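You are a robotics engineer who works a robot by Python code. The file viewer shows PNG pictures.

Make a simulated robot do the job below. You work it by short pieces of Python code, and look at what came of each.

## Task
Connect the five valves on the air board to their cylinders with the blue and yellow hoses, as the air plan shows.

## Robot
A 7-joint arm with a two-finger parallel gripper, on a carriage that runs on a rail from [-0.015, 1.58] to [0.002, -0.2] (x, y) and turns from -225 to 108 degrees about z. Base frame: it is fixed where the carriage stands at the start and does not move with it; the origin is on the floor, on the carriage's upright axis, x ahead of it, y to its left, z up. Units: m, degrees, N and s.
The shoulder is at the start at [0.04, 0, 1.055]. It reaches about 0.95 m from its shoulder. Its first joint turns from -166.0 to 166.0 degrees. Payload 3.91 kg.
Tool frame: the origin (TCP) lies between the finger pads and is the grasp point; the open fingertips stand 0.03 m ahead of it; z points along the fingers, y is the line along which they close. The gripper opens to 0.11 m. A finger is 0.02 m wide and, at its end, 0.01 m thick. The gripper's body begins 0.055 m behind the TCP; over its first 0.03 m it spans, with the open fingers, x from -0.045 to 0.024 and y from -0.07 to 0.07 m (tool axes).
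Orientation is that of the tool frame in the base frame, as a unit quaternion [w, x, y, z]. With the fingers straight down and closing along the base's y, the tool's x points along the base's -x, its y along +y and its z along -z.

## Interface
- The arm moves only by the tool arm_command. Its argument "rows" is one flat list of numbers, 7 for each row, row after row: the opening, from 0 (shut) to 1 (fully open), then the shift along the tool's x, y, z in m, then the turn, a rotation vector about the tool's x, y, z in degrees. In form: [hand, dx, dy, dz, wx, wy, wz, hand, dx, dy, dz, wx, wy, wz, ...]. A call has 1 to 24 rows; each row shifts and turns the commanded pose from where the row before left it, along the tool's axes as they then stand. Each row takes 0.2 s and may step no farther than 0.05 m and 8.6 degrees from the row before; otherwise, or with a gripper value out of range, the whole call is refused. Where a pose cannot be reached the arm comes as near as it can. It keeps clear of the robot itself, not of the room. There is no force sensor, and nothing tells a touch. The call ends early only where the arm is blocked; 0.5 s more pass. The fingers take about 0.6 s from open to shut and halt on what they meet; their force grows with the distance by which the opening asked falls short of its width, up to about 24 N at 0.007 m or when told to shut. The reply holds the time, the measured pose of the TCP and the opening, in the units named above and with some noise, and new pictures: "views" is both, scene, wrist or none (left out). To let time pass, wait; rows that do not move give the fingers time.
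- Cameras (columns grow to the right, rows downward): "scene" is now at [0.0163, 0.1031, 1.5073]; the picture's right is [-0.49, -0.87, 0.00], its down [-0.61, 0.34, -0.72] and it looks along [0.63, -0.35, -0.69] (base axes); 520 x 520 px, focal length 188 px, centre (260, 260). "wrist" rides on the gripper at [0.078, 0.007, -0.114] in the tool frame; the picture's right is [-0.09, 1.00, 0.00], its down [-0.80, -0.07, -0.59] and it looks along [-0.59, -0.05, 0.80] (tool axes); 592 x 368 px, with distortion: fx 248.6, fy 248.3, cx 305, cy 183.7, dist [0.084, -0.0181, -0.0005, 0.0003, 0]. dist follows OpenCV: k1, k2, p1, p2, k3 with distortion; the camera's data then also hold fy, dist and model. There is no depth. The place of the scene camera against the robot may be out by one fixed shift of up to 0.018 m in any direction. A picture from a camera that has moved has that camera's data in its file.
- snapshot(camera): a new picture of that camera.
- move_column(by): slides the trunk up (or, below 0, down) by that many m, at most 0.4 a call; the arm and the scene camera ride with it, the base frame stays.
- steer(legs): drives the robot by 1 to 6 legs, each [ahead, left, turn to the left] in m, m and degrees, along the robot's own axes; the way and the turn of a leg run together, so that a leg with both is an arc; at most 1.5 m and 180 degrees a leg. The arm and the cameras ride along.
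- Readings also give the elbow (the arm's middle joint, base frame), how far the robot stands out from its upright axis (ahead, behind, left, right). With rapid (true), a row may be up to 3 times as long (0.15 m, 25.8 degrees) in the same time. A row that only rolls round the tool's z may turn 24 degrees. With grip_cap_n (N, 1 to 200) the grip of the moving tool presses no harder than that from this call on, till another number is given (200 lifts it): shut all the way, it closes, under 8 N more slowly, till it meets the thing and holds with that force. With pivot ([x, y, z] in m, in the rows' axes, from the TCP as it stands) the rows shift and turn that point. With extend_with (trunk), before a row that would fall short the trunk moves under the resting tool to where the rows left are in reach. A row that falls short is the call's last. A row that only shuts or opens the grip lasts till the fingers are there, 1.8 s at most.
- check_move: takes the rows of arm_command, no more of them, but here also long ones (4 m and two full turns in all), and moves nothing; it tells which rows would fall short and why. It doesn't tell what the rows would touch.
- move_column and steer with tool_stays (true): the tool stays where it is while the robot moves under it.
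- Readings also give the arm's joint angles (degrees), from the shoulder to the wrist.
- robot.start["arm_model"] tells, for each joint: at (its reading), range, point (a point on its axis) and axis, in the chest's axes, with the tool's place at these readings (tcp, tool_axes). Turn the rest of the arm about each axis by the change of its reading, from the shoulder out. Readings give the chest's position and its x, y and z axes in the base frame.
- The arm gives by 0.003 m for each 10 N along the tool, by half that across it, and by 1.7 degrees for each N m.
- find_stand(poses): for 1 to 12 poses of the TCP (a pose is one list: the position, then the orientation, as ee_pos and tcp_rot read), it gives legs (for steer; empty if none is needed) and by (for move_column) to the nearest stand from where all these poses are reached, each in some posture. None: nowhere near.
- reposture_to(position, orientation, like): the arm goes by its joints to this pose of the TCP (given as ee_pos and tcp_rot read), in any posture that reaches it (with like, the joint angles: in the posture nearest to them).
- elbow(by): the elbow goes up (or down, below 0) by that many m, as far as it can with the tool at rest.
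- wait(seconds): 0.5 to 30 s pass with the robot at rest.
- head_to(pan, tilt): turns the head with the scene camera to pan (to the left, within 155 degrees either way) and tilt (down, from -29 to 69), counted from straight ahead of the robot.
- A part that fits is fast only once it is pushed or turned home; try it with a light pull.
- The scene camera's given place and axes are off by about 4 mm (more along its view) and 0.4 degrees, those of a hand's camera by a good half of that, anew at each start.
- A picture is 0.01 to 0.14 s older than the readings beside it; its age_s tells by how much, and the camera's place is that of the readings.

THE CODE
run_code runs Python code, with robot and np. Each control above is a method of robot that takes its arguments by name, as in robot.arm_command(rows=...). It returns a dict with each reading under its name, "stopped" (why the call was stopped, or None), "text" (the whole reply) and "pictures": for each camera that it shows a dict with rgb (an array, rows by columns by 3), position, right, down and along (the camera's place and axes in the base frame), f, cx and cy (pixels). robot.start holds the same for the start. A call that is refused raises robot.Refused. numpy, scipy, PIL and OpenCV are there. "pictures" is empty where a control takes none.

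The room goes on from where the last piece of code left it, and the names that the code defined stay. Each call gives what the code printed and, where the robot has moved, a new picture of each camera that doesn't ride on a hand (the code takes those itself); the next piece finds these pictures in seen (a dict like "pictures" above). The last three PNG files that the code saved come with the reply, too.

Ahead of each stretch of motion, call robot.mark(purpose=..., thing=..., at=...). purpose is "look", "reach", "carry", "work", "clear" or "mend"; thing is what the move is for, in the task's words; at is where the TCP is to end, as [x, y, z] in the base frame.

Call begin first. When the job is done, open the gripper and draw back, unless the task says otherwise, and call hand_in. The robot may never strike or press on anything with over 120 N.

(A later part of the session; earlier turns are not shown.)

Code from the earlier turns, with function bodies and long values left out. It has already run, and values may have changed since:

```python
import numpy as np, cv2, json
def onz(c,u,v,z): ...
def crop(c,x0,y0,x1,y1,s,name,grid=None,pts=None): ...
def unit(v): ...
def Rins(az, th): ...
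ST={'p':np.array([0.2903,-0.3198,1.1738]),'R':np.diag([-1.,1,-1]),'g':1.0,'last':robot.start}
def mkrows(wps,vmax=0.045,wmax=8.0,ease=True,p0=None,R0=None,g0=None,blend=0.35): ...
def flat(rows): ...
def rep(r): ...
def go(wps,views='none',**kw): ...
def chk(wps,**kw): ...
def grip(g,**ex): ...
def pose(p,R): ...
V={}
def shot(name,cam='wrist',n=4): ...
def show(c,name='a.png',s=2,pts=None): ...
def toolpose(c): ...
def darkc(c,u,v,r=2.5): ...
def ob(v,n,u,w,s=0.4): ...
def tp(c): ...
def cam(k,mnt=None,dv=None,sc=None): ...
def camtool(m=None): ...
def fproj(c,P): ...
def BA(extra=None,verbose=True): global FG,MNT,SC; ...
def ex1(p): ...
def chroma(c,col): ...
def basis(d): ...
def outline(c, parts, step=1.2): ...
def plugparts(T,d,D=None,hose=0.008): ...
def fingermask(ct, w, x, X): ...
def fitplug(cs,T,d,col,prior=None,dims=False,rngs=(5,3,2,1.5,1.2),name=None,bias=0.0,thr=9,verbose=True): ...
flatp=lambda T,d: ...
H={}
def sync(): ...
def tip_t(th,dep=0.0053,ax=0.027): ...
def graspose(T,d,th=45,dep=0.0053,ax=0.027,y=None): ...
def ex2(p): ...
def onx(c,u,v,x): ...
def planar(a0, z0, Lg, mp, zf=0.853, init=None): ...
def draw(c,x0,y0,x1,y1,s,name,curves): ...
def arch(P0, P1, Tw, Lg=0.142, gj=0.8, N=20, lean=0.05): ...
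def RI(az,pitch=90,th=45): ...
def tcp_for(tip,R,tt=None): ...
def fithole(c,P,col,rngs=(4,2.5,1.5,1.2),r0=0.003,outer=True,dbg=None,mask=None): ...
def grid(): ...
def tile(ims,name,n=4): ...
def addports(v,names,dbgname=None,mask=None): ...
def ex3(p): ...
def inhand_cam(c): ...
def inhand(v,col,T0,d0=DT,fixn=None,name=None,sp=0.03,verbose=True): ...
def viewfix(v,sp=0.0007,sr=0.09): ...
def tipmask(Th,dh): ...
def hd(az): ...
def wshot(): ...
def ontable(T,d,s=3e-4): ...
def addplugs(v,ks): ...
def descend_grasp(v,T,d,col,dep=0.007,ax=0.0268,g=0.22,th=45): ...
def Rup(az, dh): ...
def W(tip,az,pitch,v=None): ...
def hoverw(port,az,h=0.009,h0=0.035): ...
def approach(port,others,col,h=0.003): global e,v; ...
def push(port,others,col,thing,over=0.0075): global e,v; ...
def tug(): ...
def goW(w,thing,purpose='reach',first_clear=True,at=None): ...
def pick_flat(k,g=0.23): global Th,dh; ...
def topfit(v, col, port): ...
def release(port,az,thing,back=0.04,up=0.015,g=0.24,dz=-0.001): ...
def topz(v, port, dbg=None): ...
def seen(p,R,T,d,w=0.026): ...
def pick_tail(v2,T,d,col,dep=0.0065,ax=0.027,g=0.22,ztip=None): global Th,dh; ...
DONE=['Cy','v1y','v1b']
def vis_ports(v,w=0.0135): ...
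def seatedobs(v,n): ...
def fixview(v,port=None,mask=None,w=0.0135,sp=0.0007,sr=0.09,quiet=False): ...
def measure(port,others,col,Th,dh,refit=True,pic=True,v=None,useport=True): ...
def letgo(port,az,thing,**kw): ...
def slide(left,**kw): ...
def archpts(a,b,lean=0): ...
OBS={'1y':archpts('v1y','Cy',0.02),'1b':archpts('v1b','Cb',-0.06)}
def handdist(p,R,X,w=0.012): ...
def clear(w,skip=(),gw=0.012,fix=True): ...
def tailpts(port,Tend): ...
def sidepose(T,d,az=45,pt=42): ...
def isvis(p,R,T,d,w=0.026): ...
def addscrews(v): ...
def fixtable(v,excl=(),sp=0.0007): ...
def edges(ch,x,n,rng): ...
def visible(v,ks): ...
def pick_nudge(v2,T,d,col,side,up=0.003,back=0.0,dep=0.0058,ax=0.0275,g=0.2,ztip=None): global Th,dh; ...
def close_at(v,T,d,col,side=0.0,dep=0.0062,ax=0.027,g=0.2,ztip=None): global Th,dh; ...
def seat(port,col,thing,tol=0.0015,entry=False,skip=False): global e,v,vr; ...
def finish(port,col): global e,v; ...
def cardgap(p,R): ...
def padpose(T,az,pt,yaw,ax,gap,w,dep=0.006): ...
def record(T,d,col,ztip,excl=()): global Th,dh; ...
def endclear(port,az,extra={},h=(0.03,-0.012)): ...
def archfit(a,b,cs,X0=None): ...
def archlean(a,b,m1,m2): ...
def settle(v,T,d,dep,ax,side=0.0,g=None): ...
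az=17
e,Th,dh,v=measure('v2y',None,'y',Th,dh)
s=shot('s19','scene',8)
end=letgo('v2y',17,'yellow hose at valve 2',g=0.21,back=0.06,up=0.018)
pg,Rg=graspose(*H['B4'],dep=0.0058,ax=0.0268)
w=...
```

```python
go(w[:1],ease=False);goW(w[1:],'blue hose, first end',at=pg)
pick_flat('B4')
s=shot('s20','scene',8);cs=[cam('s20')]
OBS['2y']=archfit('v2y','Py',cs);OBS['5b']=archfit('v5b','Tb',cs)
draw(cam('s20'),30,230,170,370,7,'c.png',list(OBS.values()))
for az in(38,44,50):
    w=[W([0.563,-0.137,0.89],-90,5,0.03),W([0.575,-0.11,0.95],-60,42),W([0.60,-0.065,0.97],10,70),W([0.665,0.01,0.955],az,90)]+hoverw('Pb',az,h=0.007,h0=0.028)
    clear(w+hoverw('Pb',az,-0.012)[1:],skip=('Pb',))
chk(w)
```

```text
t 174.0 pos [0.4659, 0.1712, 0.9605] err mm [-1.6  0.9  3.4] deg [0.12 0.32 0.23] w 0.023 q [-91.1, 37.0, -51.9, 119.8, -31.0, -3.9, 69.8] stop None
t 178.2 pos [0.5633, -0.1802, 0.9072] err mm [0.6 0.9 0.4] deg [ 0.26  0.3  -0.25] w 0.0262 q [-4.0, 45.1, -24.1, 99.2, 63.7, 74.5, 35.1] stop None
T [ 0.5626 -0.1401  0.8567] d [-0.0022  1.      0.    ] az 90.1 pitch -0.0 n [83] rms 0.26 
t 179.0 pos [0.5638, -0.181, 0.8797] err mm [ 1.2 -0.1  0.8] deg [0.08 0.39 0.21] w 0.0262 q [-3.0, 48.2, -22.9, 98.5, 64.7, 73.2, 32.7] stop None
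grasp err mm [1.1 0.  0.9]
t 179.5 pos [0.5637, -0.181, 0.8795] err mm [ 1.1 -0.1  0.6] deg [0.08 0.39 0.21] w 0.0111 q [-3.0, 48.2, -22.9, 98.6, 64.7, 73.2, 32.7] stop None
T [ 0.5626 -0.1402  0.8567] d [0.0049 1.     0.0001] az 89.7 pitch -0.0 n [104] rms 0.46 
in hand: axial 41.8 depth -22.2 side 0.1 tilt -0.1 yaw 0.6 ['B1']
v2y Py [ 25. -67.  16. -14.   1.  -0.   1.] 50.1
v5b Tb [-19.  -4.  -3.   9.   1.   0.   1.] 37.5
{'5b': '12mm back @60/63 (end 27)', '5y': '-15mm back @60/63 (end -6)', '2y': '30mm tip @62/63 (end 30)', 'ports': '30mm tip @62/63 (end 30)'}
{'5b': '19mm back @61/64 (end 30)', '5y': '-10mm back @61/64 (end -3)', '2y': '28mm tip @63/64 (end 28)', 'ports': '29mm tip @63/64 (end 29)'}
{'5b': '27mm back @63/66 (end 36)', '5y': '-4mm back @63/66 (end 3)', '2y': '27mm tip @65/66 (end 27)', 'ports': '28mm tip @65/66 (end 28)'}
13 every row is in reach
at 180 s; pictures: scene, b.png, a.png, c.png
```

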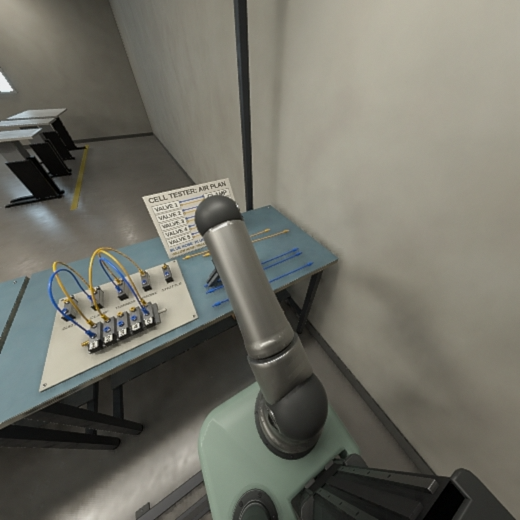

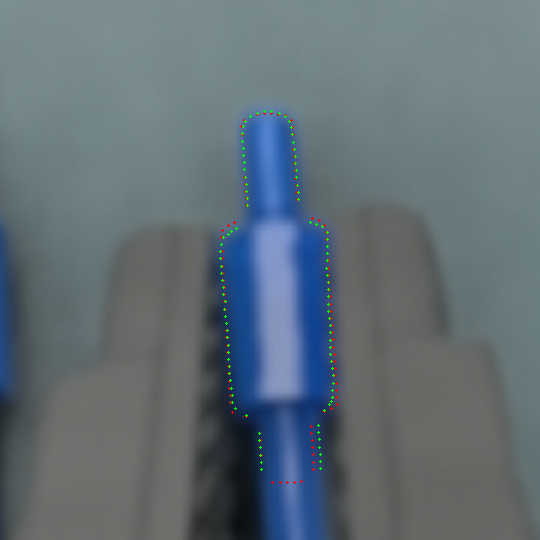

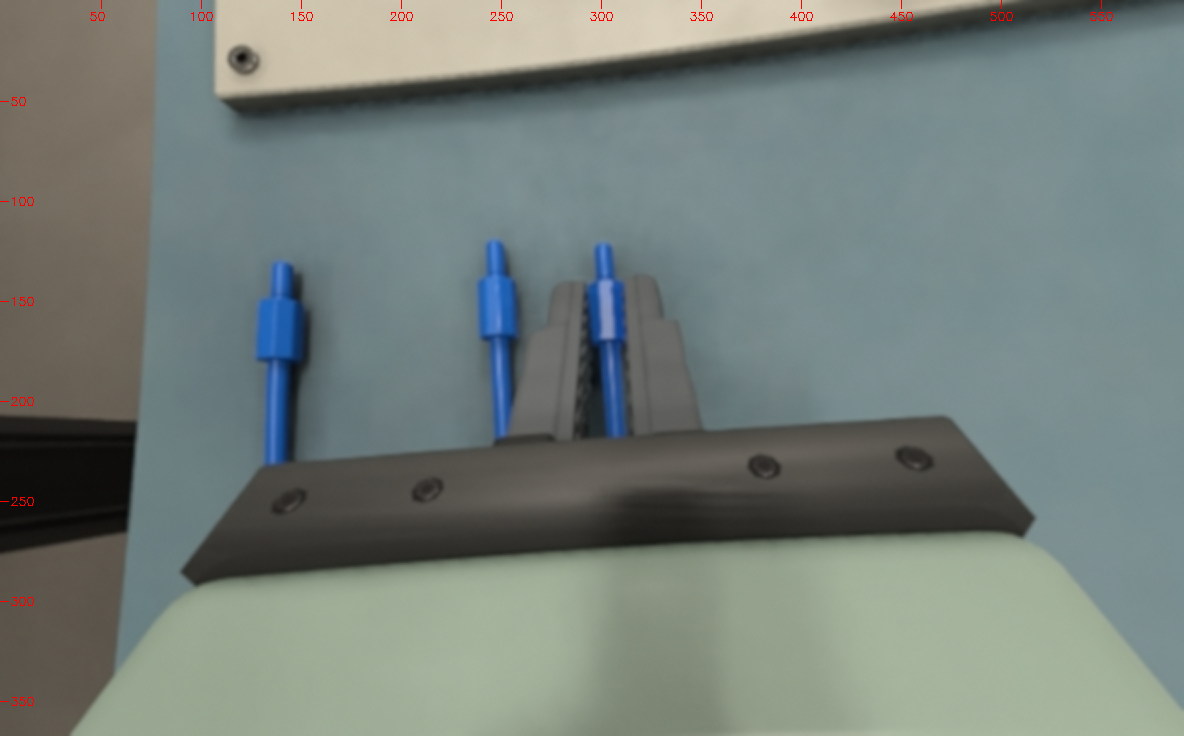

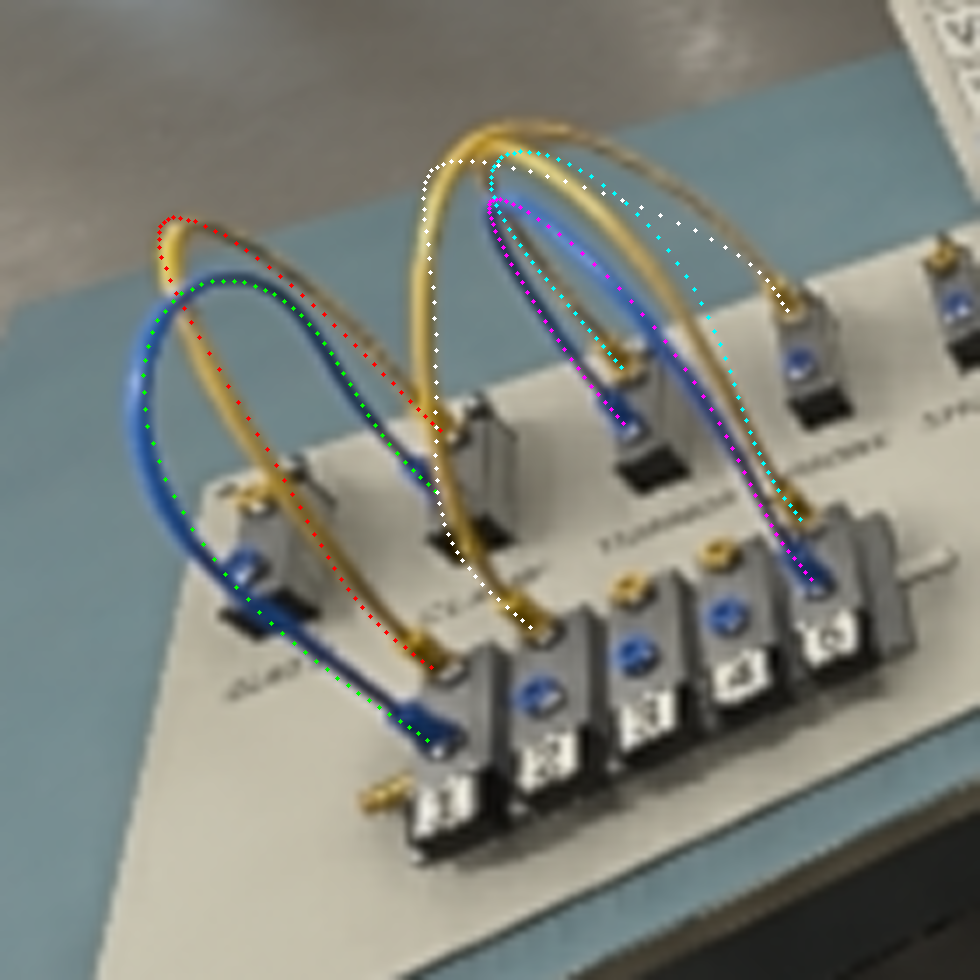

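```python
OBS['2y']=archlean('v2y','Py',0.02,0.0);OBS['5y']=archlean('v5y','Ty',-0.018,-0.007)
az=44
w=[W([0.563,-0.137,0.89],-90,5,0.03),W([0.575,-0.11,0.95],-60,42),W([0.605,-0.065,0.97],10,70),W([0.675,0.005,0.955],az,90)]+hoverw('Pb',az,h=0.007,h0=0.026)
clear(w+hoverw('Pb',az,-0.012)[1:],skip=('Pb',))
goW(w,'blue hose to the PROBE blue port','carry')
e,Th,dh,v=measure('Pb',None,'b',Th,dh);show(V[v],'b.png')
s=shot('s21','scene',8);crop(s,80,215,300,330,5,'c.png',10)
```

```text
{'5b': '19mm back @62/65 (end 30)', '5y': '-3mm back @62/65 (end 2)', '2y': '28mm tip @63/65 (end 28)', 'ports': '29mm tip @64/65 (end 29)'}
t 185.4 pos [0.653, 0.0564, 0.9503] err mm [-2.1  3.2 -1.9] deg [ 0.37 -0.    0.16] w 0.0111 q [6.5, 41.2, 31.9, 100.7, 40.2, 3.5, -72.6] stop None
w98 fix mm [ 0.1 -0.1  1.5] Sy(-0.0,-0.1) Sb(-0.0,0.2) Pb(0.0,0.1) Tb[0.0] Cb[0.1]
w98 tip axial 41.23 depth -22.16 side 0.42 mm; tilt 0.0 yaw 0.7
w98 tip-port mm [-2.2   2.95  7.55] dir [-0.003  0.008 -1.   ] port in tool (ax,depth,side) [ 7.57  0.5  -3.6 ]
at 185 s; pictures: scene, a.png, b.png, c.png
```

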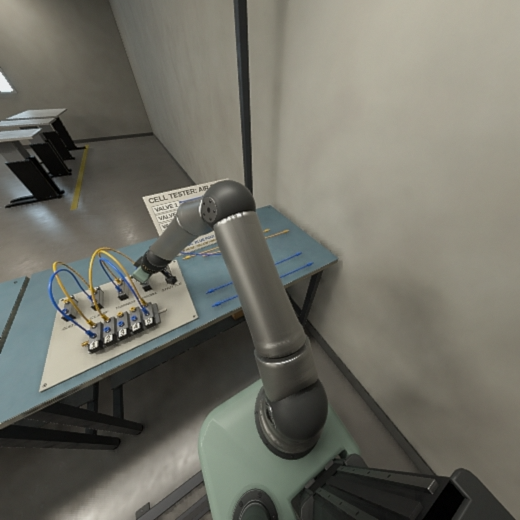

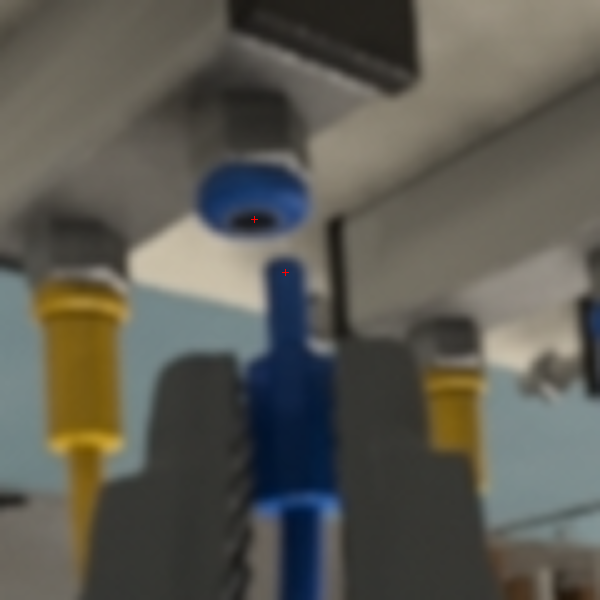

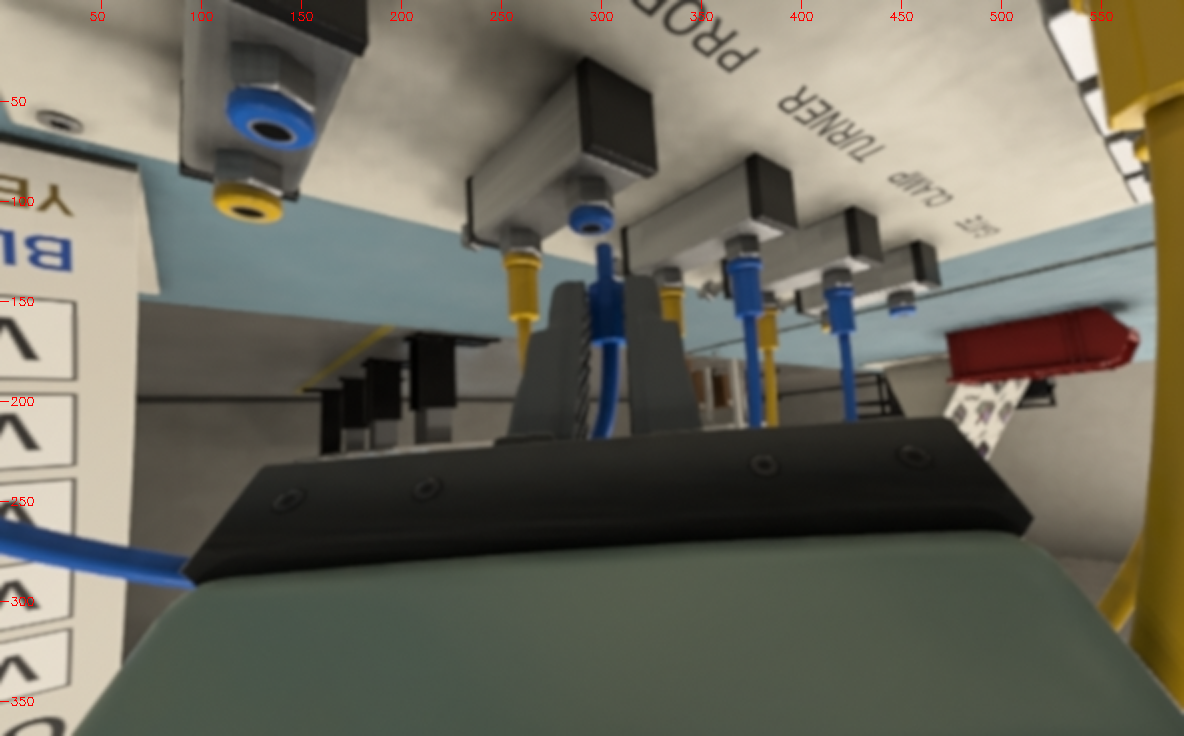

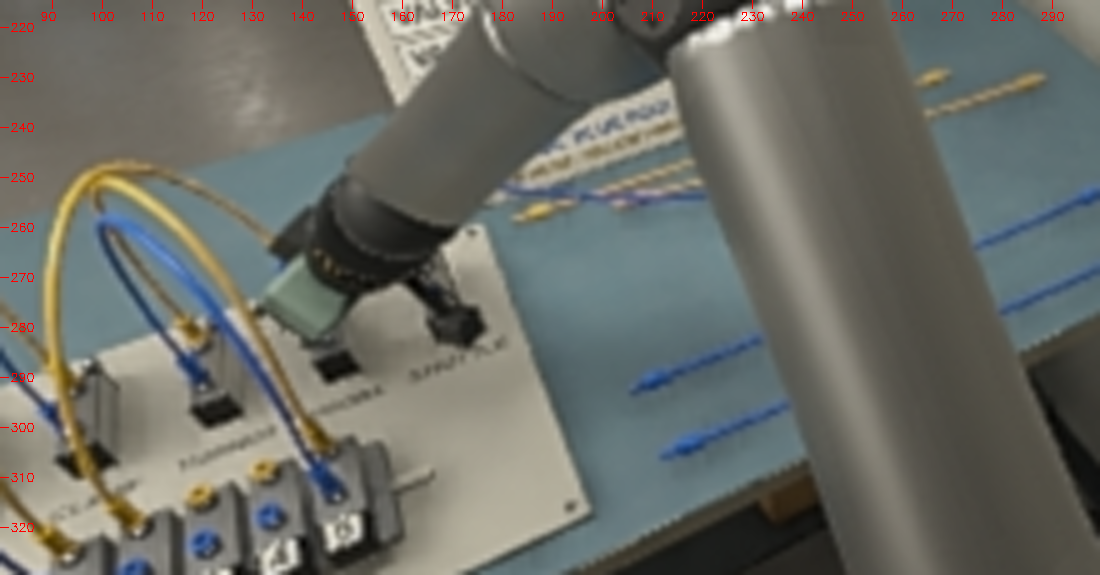

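```python
seat('Pb','b','blue hose into the PROBE blue port'); end=letgo('Pb',44,'blue hose at PROBE',back=0.03)
print(end, DONE, ST)
```

```text
t 186.1 pos [0.6558, 0.0503, 0.9471] err mm [-1.5  0.  -0.6] deg [ 0.37 -0.    0.16] w 0.0111 q [7.3, 41.9, 32.3, 100.5, 39.8, 3.5, -73.0] stop None
w99 fix mm [0.2 0.6 1.3] Sy(-0.1,-0.3) Sb(0.1,0.1) Pb(-0.0,0.4) Tb[-0.1] Cb[0.2]
w99 tip-port mm [ 0.52 -1.81  3.68] dir [-0.002  0.008 -1.   ] port in tool (ax,depth,side) [ 3.67 -0.87  1.69]
t 187.0 pos [0.6563, 0.0531, 0.9467] err mm [-0.6  1.4  0.7] deg [ 0.37 -0.    0.16] w 0.0111 q [7.0, 42.1, 32.1, 100.3, 39.8, 3.5, -72.9] stop None
w100 fix mm [ 0.6 -0.   0.6] Sy(-0.1,-0.3) Sb(0.1,0.1) Pb(-0.1,0.5) Tb[-0.1] Cb[0.1]
w100 tip-port mm [1.09 0.11 2.82] dir [-0.002  0.007 -1.   ] port in tool (ax,depth,side) [2.81 0.87 0.69]
t 188.1 pos [0.6538, 0.0531, 0.9319] err mm [-2.3  1.4  8.5] deg [ 0.74 -0.52  0.1 ] w 0.0111 q [9.9, 45.2, 36.1, 100.9, 38.2, 0.2, -74.4] stop None
w101 fix mm [ 0.  -0.5  0.2] Sy(-0.1,-0.2) Sb(0.0,0.2) Tb[-0.2] Cb[0.4]
w101 tip-port mm [ -0.1   -0.06 -11.89] dir [ 0.007  0.016 -1.   ] port in tool (ax,depth,side) [-11.89  -0.31  -0.1 ]
depth by reading 12.0, top 19.8
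t 188.7 pos [0.6541, 0.0533, 0.9322] err mm [-2.   1.6 -0.3] deg [0.43 0.14 0.22] w 0.0111 q [8.8, 44.3, 34.5, 100.8, 38.6, 1.4, -73.6] stop None
w102 fix mm [0.6 0.  0.8] Sy(-0.1,-0.1) Sb(0.0,0.2) Tb[-0.2] Cb[0.2]
w102 tip-port mm [ -0.16  -0.11 -11.84] dir [-0.004  0.009 -1.   ] port in tool (ax,depth,side) [-11.84  -0.24  -0.07]
after pull: moved 0.0 mm, top 20.0
t 189.6 pos [0.6555, 0.0524, 0.9337] err mm [-0.6  0.7  2.2] deg [0.39 0.06 0.02] w 0.0261 q [8.6, 44.3, 34.3, 100.6, 38.6, 1.4, -73.6] stop None
w103 fix mm [-0.1  0.3  0.2] Sy(-0.0,-0.2) Sb(0.0,0.2) Cb[0.1]
top after release 20.1
[0.6346 0.0308 0.9475] ['Cy', 'v1y', 'v1b', 'Cb', 'Ty', 'Tb', 'v5b', 'v5y', 'Py', 'v2y', 'Pb'] {'p': array([0.6561, 0.0517, 0.9315]), 'R': array([[-0.5042, -0.6946,  0.5131],
       [-0.497 ,  0.7193,  0.4854],
       [-0.7063, -0.0103, -0.7079]]), 'g': 0.24, 'last': {'stopped': None, 'text': "time_s: 189.6\nee_pos: [0.6555, 0.0524, 0.9337]\ntcp_rot: [0.357, -0.347, 0.856, 0.142]\nwidth: 0.0261\njoint angles: [8.6, 44.3, 34.3, 100.6, 38.6, 1.4, -73.6]\nelbow: [0.3279, -0.2194, 1.3058]\njoints allow a turn about the tool's z of: [280.0, -210.0]\ntrunk travel left (down, up): [-0.5, 0.09]\nrobot x, y, heading: [0.0015, -0.1959, 0.3]\nstands out: [0.689, 0.209, 1.989, 0.214]\nchest position: [0.0015, -0.1975, 1.0553]\nchest axes: [[1.0, -0.0034, 0.0001], [0.0034, 1.0, 0.0], [-0.0001, 0.0, 1.0]]\nhead pan, tilt: [-29.2, 43.9]", 'time_s': 189.6, 'ee_pos': [0.6555, 0.0524, 0.9337], 'tcp_rot': [0.357, -0.347, 0.856, 0.142], 'width': 0.0261, 'joint angles': [8.6, 44.3, 34.3, 100.6, 38.6, 1.4, -73.6], 'elbow': [0.3279, -0.2194, 1.3058], "joints allow a turn about the tool's z of": [280.0, -210.0], 'trunk travel left (down, up)': [-0.5, 0.09], 'robot x, y, heading': [0.0015, -0.1959, 0.3], 'stands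 out': [0.689, 0.209, 1.989, 0.214], 'chest position': [0.0015, -0.1975, 1.0553], 'chest axes': [[1.0, -0.0034, 0.0001], [0.0034, 1.0, 0.0], [-0.0001, 0.0, 1.0]], 'head pan, tilt': [-29.2, 43.9], 'pictures': {}}, 'pn': array([0.6561, 0.0517, 0.9309])}
at 190 s; pictures: scene, b.png, a.png, c.png
```

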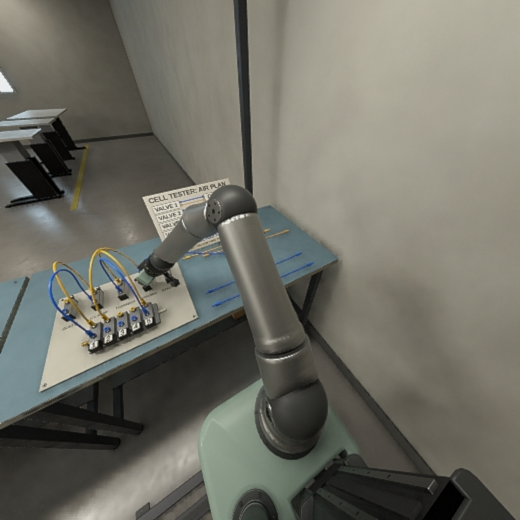

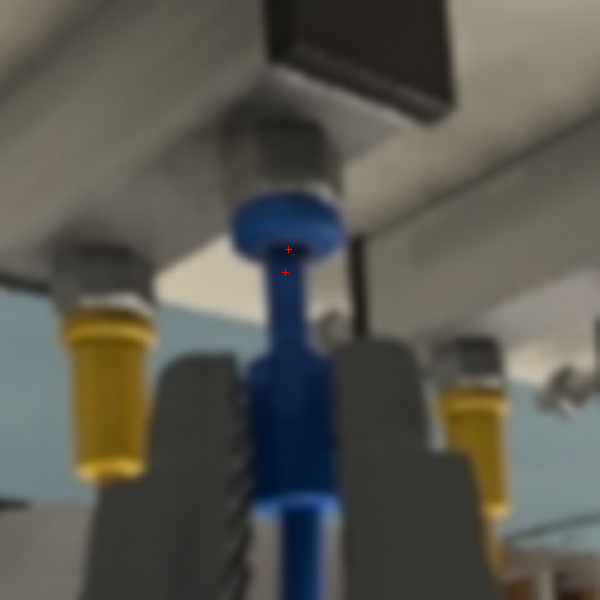

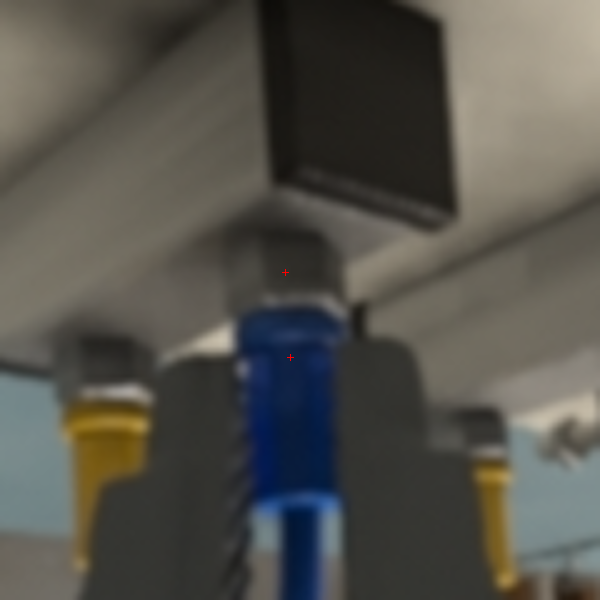

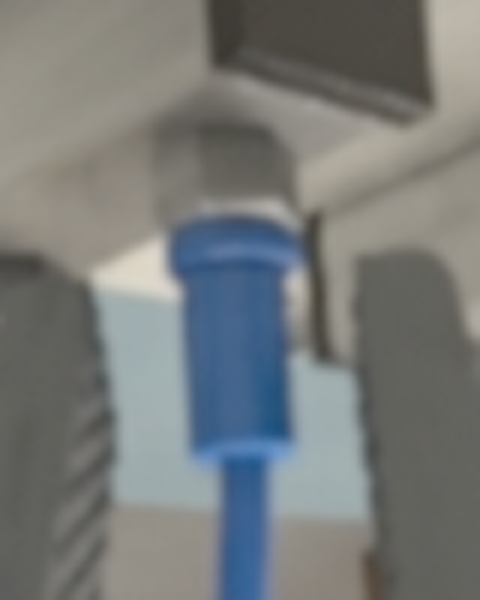

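```python
shot('s60','scene',8);c=cam('s60')
pts=fproj(c,np.array([[x,-0.32,0.853] for x in (0.62,0.66,0.70,0.74,0.78)]))
print(pts)
crop(V['s60'],130,190,330,330,6,'a.png',20,pts)
```

```text
[[236.827  264.0637]
 [233.4375 259.0606]
 [230.2245 254.3183]
 [227.1748 249.8169]
 [224.2761 245.5384]]
at 190 s; pictures: a.png
```

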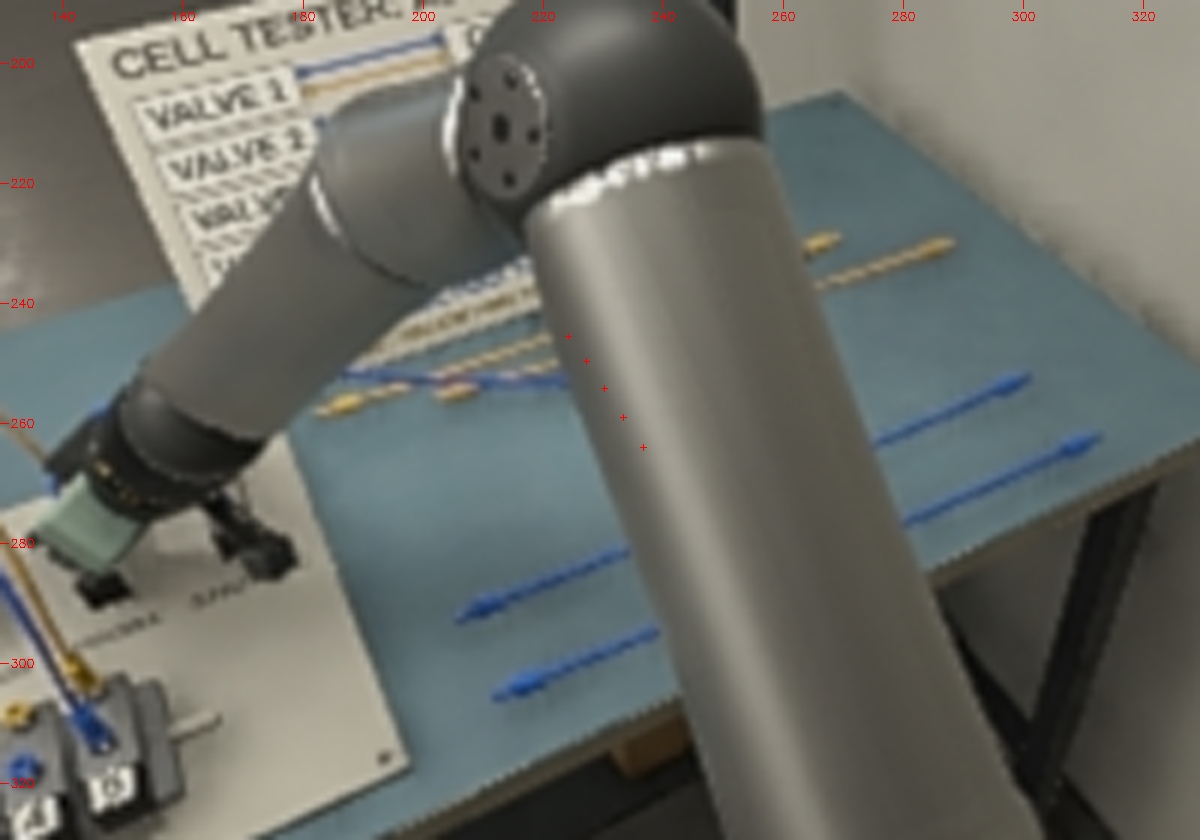

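```python
import linecache
ks=[k for k in linecache.cache if not k.startswith('/usr') and 'site-packages' not in k]
T=np.array([0.715,-0.322,0.8535]);d=unit(hd(-98)-[0,0,0.27]);OBS['tail']=tailpts('Pb',T+[0.02,0,0])
ps,Rs_=sidepose(T,d);ps=ps+[0,0.0,0.015]
w=[(end,None,0.24,0.03),([0.615,-0.04,0.985],RI(46,75),0.24),(ps,Rs_,0.24)]
clear(w,gw=0.026,skip=('Pb',));chk(w);print(ps,isvis(ps,Rs_,T,d))
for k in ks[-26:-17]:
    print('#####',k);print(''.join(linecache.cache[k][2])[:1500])
```

```text
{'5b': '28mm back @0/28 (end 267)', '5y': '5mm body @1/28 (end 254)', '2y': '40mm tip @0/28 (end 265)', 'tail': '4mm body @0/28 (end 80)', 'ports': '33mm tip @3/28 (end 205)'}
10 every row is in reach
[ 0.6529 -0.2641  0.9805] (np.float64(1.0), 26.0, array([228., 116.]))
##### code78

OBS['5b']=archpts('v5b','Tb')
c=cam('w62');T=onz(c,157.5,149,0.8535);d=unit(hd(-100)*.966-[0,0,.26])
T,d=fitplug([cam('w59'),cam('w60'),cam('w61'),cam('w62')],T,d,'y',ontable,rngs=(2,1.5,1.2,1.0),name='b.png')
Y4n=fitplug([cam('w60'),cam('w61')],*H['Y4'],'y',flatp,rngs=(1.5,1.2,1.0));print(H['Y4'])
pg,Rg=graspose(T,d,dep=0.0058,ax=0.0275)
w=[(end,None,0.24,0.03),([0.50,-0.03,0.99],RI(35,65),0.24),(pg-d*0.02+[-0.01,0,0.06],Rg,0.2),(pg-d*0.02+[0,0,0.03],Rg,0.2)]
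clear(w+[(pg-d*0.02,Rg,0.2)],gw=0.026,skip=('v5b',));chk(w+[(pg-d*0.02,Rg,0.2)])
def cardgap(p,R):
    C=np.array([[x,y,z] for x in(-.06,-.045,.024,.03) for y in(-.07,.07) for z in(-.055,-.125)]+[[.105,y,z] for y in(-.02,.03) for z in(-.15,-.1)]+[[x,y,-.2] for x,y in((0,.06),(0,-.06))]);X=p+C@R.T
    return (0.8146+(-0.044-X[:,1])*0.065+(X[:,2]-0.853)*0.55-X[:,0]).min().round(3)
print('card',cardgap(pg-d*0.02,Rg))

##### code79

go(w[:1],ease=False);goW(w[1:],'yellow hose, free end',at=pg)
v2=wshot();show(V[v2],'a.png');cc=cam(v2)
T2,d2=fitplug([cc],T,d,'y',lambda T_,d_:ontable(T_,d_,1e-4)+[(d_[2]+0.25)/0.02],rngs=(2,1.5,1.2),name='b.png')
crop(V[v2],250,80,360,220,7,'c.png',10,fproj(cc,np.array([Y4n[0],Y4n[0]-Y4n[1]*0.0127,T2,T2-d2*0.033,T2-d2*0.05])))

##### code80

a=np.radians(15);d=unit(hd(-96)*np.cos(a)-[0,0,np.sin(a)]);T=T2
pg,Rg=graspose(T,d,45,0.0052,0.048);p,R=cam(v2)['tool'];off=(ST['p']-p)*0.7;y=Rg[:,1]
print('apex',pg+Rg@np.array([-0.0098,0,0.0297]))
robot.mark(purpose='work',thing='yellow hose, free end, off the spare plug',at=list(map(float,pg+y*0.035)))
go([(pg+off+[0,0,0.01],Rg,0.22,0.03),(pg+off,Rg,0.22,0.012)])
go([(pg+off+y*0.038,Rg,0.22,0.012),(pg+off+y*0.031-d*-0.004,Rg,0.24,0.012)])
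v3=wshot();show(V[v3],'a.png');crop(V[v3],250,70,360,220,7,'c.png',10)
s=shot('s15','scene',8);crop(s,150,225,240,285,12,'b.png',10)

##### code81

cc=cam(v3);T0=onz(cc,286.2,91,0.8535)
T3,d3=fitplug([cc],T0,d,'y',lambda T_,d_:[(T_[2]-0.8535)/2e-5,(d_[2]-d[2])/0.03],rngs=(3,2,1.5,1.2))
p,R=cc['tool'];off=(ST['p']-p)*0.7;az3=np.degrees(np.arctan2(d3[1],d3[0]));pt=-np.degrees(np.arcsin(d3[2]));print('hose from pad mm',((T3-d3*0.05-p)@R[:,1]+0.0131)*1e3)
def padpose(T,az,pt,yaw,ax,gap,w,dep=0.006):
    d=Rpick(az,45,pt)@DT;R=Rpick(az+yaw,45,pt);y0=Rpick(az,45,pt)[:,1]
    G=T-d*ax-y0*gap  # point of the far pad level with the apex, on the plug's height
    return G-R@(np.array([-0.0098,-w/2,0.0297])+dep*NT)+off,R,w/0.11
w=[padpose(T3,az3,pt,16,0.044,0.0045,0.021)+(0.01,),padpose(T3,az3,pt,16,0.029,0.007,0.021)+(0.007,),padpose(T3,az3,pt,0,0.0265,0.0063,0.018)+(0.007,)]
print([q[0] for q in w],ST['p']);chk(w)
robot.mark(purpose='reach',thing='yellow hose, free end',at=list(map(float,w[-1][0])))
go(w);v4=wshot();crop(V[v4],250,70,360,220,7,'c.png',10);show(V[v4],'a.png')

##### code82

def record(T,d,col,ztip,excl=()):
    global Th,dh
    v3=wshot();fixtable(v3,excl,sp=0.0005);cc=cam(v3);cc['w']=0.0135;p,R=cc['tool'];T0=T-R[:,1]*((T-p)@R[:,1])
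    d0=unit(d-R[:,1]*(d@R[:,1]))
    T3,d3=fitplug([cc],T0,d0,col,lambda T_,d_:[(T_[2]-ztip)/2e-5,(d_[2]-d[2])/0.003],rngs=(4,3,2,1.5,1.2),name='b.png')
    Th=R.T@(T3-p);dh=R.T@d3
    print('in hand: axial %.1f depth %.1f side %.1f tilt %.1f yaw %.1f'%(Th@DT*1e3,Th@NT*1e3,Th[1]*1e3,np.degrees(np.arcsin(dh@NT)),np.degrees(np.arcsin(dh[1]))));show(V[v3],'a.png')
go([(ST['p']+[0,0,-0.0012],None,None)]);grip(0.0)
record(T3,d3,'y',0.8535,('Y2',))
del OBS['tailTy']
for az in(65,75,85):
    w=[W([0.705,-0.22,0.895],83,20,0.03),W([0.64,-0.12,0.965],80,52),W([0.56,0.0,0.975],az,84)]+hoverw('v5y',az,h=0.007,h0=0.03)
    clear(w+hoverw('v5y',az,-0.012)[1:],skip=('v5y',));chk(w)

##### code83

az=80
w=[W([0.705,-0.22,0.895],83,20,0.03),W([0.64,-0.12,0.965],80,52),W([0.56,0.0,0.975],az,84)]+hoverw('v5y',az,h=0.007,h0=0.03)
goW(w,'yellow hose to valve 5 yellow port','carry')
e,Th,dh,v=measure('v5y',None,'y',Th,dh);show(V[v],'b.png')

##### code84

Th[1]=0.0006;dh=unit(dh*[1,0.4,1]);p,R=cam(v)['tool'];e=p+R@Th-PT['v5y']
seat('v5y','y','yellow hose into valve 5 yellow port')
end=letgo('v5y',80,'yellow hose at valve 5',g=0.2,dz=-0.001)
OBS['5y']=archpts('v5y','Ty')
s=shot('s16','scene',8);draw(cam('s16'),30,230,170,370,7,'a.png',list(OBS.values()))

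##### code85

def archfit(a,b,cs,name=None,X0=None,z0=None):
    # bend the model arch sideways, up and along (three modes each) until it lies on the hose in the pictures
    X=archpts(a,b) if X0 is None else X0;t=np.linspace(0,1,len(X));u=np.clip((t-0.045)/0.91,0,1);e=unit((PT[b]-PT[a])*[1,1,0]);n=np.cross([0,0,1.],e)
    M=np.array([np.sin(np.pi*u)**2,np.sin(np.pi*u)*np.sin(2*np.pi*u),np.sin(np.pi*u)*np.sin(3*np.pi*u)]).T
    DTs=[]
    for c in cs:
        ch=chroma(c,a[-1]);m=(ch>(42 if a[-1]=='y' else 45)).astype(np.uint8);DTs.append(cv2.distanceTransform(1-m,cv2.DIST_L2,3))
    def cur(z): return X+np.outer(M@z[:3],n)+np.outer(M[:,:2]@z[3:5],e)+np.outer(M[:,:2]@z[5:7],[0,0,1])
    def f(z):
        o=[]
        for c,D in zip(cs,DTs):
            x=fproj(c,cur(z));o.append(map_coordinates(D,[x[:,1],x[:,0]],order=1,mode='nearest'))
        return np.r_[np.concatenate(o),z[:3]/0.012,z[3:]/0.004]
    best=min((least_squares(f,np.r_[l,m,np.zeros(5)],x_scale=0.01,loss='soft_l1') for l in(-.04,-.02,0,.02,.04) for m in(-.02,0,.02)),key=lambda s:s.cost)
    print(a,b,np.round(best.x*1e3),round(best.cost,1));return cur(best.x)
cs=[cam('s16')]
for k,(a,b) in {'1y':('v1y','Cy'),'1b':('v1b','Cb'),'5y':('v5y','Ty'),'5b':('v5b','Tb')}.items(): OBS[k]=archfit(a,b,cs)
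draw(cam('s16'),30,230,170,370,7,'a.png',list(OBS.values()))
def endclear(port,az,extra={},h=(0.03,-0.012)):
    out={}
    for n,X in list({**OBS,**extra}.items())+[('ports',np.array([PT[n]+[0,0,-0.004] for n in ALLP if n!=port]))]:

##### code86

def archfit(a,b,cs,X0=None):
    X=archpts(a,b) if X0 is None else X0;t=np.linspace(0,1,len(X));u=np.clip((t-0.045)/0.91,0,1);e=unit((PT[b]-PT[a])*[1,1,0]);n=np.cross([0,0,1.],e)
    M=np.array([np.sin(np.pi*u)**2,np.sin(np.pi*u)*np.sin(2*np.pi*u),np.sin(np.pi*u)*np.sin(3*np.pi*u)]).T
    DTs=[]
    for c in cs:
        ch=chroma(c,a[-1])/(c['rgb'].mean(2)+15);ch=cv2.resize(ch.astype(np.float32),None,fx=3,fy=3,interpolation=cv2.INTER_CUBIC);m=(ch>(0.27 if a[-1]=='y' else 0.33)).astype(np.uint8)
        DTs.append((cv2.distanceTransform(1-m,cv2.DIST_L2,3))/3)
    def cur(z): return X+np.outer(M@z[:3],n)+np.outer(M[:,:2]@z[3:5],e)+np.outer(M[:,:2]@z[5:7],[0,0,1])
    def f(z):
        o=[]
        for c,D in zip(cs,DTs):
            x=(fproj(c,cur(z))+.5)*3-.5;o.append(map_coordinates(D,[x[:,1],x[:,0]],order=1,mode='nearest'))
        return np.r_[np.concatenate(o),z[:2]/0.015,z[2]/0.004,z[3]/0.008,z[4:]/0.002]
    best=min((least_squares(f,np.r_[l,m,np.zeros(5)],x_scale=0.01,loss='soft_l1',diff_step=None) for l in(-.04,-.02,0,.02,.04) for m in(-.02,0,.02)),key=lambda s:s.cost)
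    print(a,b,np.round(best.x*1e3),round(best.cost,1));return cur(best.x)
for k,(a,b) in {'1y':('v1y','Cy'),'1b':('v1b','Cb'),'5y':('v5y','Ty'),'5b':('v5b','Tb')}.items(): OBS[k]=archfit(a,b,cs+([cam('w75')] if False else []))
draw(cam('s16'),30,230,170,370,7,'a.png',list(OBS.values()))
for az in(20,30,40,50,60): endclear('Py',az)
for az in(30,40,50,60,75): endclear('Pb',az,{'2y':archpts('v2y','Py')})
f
at 190 s; pictures: scene
```

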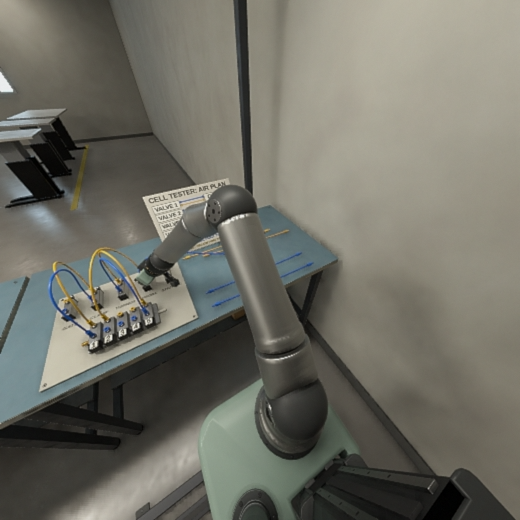

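```python
go(w[:1],ease=False);goW(w[1:],'blue hose, free end',at=T+[0,0.03,0.03])
v1=wshot();show(V[v1],'a.png');s=shot('s22','scene',8);crop(s,110,215,300,310,6,'c.png',10)
```

```text
t 190.4 pos [0.6353, 0.0306, 0.9488] err mm [ 0.7 -0.2  1.3] deg [ 0.3   0.02 -0.02] w 0.0261 q [14.3, 40.9, 38.5, 106.0, 37.8, 0.9, -73.9] stop None
t 192.3 pos [0.6522, -0.2615, 0.9777] err mm [-0.7  2.6 -2.8] deg [ 0.3   0.   -0.08] w 0.0261 q [-0.6, 42.4, -9.5, 74.9, 4.7, 64.9, -55.7] stop None
at 192 s; pictures: scene, a.png, c.png
```

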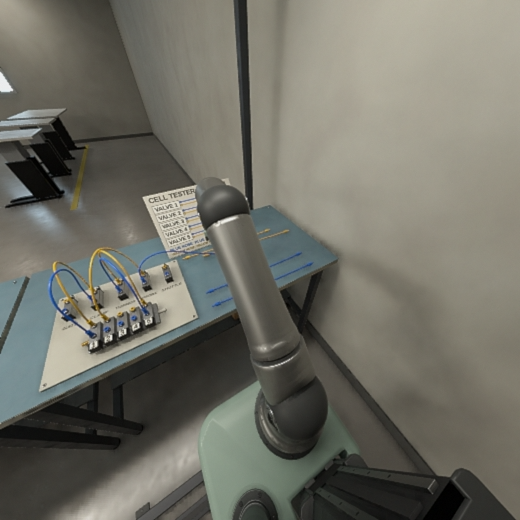

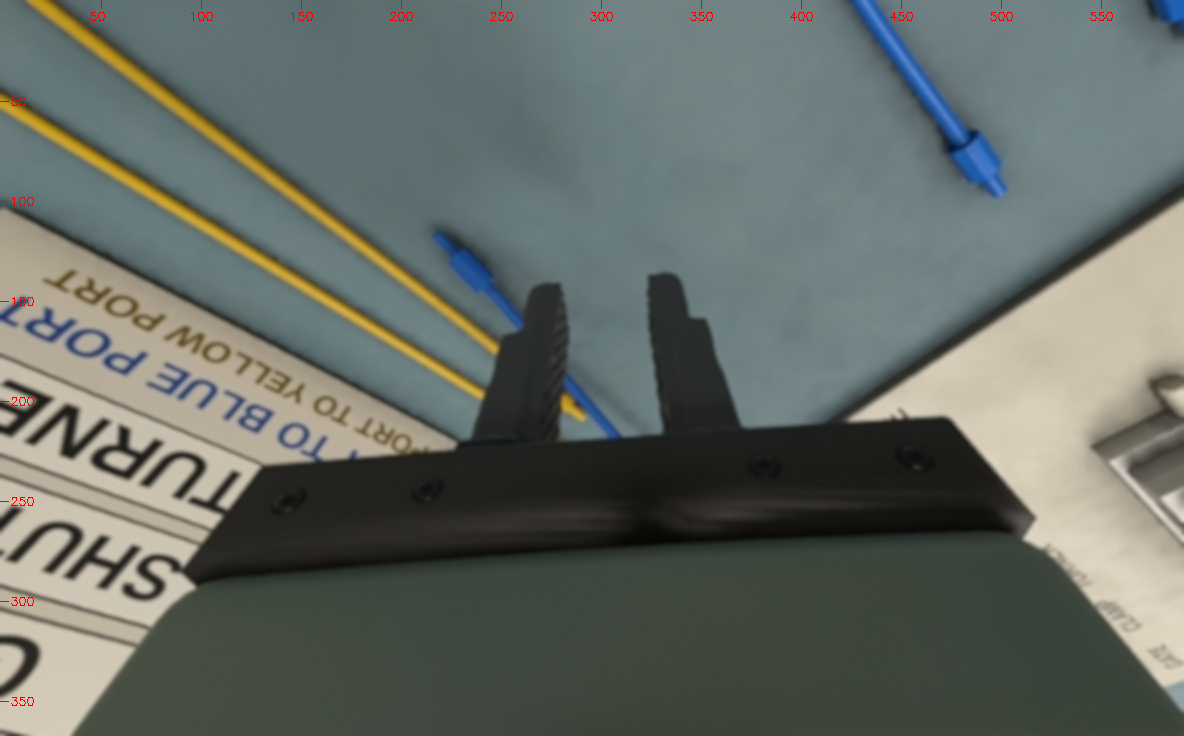

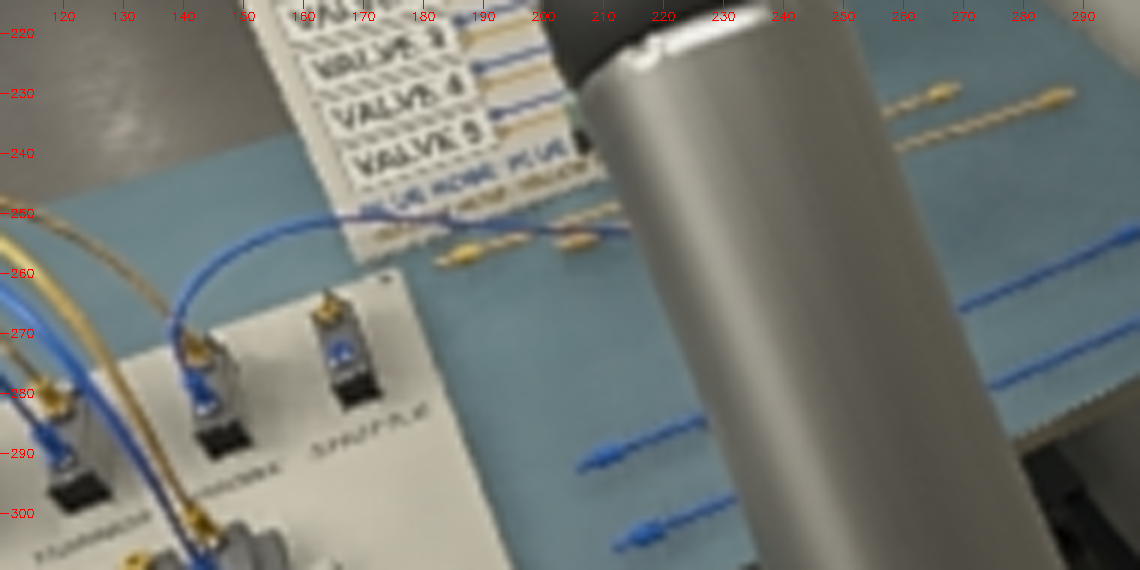

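```python
fixtable(v1,('Y4','Y5'))
T=onz(cam(v1),217.5,116,0.8535);print(T)
T,d=fitplug([cam(v1)],T,d,'b',lambda T,d:ontable(T,d)+[(np.degrees(np.arctan2(d[1],d[0]))+97)/2,(d[2]+.27)/.05],rngs=(2,1.5,1.2),name='c.png')
pg,Rg=graspose(T,d);print(cardgap(pg,Rg));chk([(pg+[0,0,0.035],Rg,0.21),(pg,Rg,0.21)])
```

```text
['B3'] 1
[ 0.713  -0.3203  0.8535]
T [ 0.7137 -0.3198  0.8532] d [-0.0862 -0.9673 -0.2386] az -95.1 pitch 13.8 n [59] rms 0.13 
0.058
8 every row is in reach
at 192 s; pictures: scene, c.png
```

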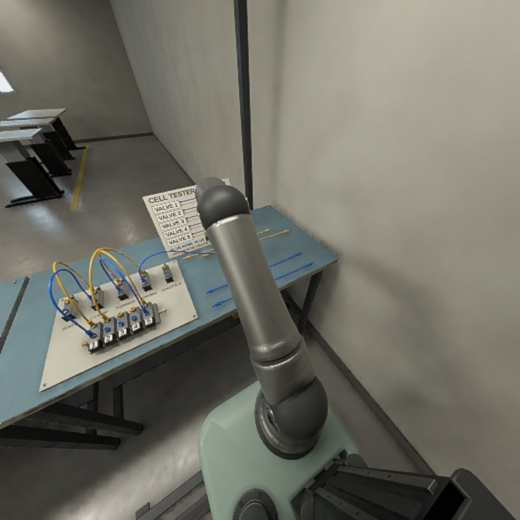

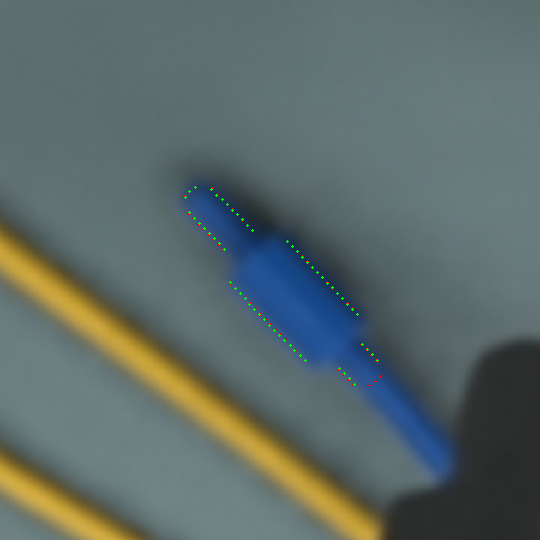

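```python
r=go([(pg+[0,0,0.035],Rg,0.21)])
v2=wshot();fixtable(v2,('Y4',));show(V[v2],'a.png')
T,d=fitplug([cam(v1),cam(v2)],T,d,'b',ontable,rngs=(3,2,1.5,1.2),name='b.png')
```

```text
t 194.4 pos [0.7179, -0.2847, 0.9182] err mm [ 1.1  0.7 -1.8] deg [ 0.17 -0.02  0.22] w 0.0236 q [-8.2, 59.8, -14.0, 57.0, -20.3, 68.4, -76.4] stop None
[] 0
T [ 0.7134 -0.3188  0.8539] d [-0.0754 -0.9606 -0.2675] az -94.5 pitch 15.5 n [60, 85] rms 0.24
at 194 s; pictures: scene, a.png, b.png
```

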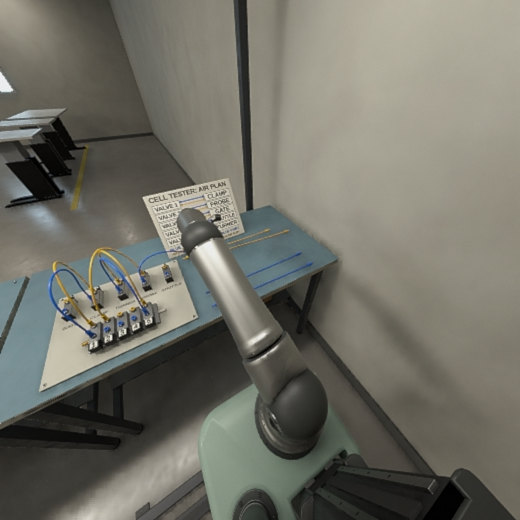

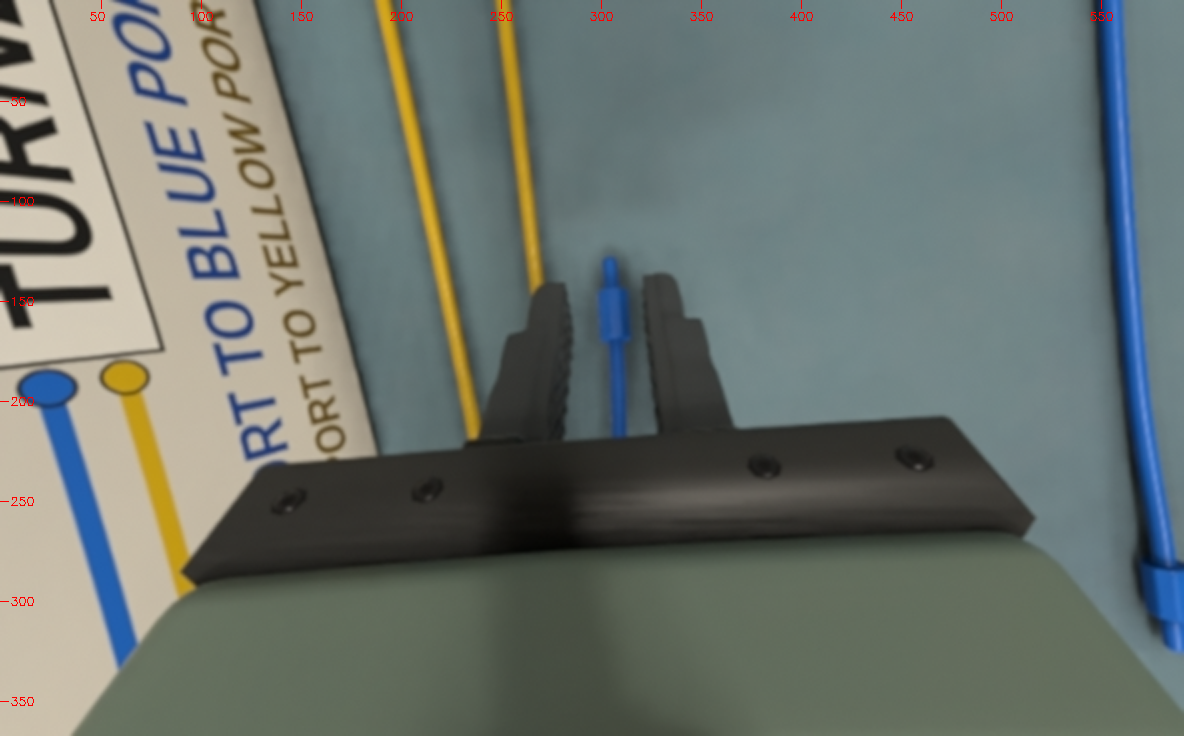

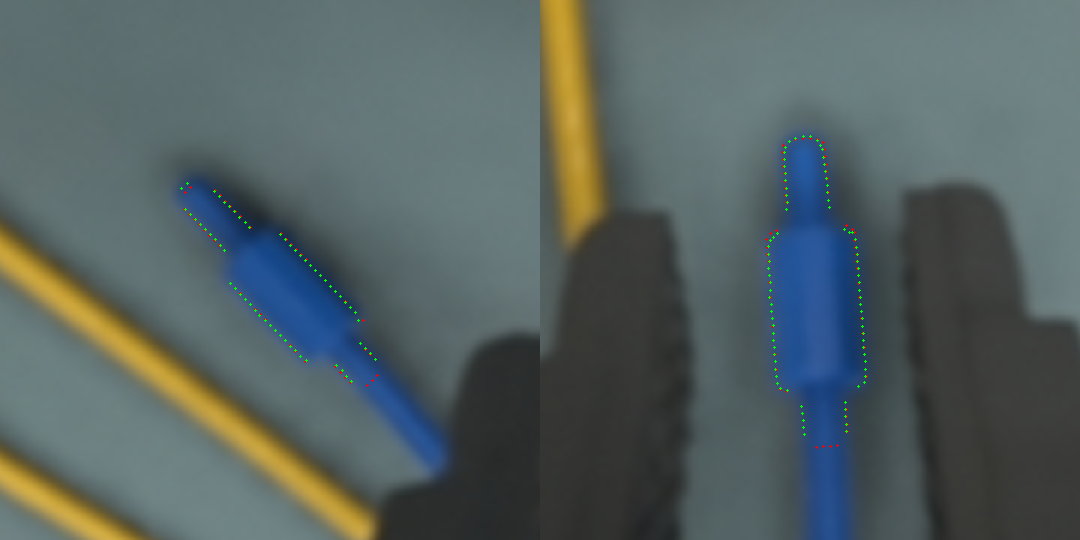

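```python
pick_tail(v2,T,d,'b',dep=0.0058,ax=0.0272,g=0.2,ztip=0.8535)
del OBS['tail']
s=shot('s23','scene',8);cs=[cam('s22'),cam('s23')]
for k,(a,b) in {'1y':('v1y','Cy'),'1b':('v1b','Cb'),'5y':('v5y','Ty'),'5b':('v5b','Tb'),'2y':('v2y','Py')}.items(): OBS[k]=archfit(a,b,cs)
draw(cam('s23'),30,230,170,370,7,'c.png',list(OBS.values()))
for az in(-10,0,10,17,25): endclear('v2b',az)
```

```text
t 195.3 pos [0.7144, -0.2838, 0.887] err mm [-1.3  1.8 -0.9] deg [ 0.07  0.24 -0.02] w 0.0225 q [-7.5, 61.3, -13.1, 58.8, -19.8, 65.0, -75.9] stop None
grasp err mm [-1.7  1.3  0.7]
t 195.9 pos [0.7143, -0.284, 0.8872] err mm [-1.4  1.6 -0.7] deg [0.47 0.01 0.12] w 0.0109 q [-7.4, 61.0, -12.9, 59.1, -19.6, 64.5, -76.0] stop None
T [ 0.7122 -0.3179  0.8535] d [-0.0635 -0.9619 -0.2661] az -93.8 pitch 15.4 n [102] rms 0.41 
in hand: axial 42.2 depth -22.6 side -0.3 tilt 0.6 yaw -0.6 []
v1y Cy [  2. -28.  10.   1.   1.  -0.   1.] 142.2
v1b Cb [-15.   9.  -4.   7.   1.   0.   1.] 45.4
v5y Ty [-40.  20. -19.  11.  -0.   0.  -1.] 80.5
v5b Tb [-20.  -4.  -3.  12.   2.   0.   2.] 83.2
v2y Py [ 28. -66.  17. -12.   3.  -1.   2.] 114.2
v2b -10 {'1b': '9 finger', '2y': '29 tip', 'ports': '15 tip'}
v2b 0 {'1b': '11 finger', '2y': '29 tip', 'ports': '17 tip'}
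v2b 10 {'1b': '15 finger', '2y': '28 tip', 'ports': '16 tip'}
v2b 17 {'1b': '19 finger', '2y': '27 tip', 'ports': '15 tip'}
v2b 25 {'1b': '19 tip', '2y': '25 tip', 'ports': '14 tip'}
at 196 s; pictures: scene, b.png, a.png, c.png
```

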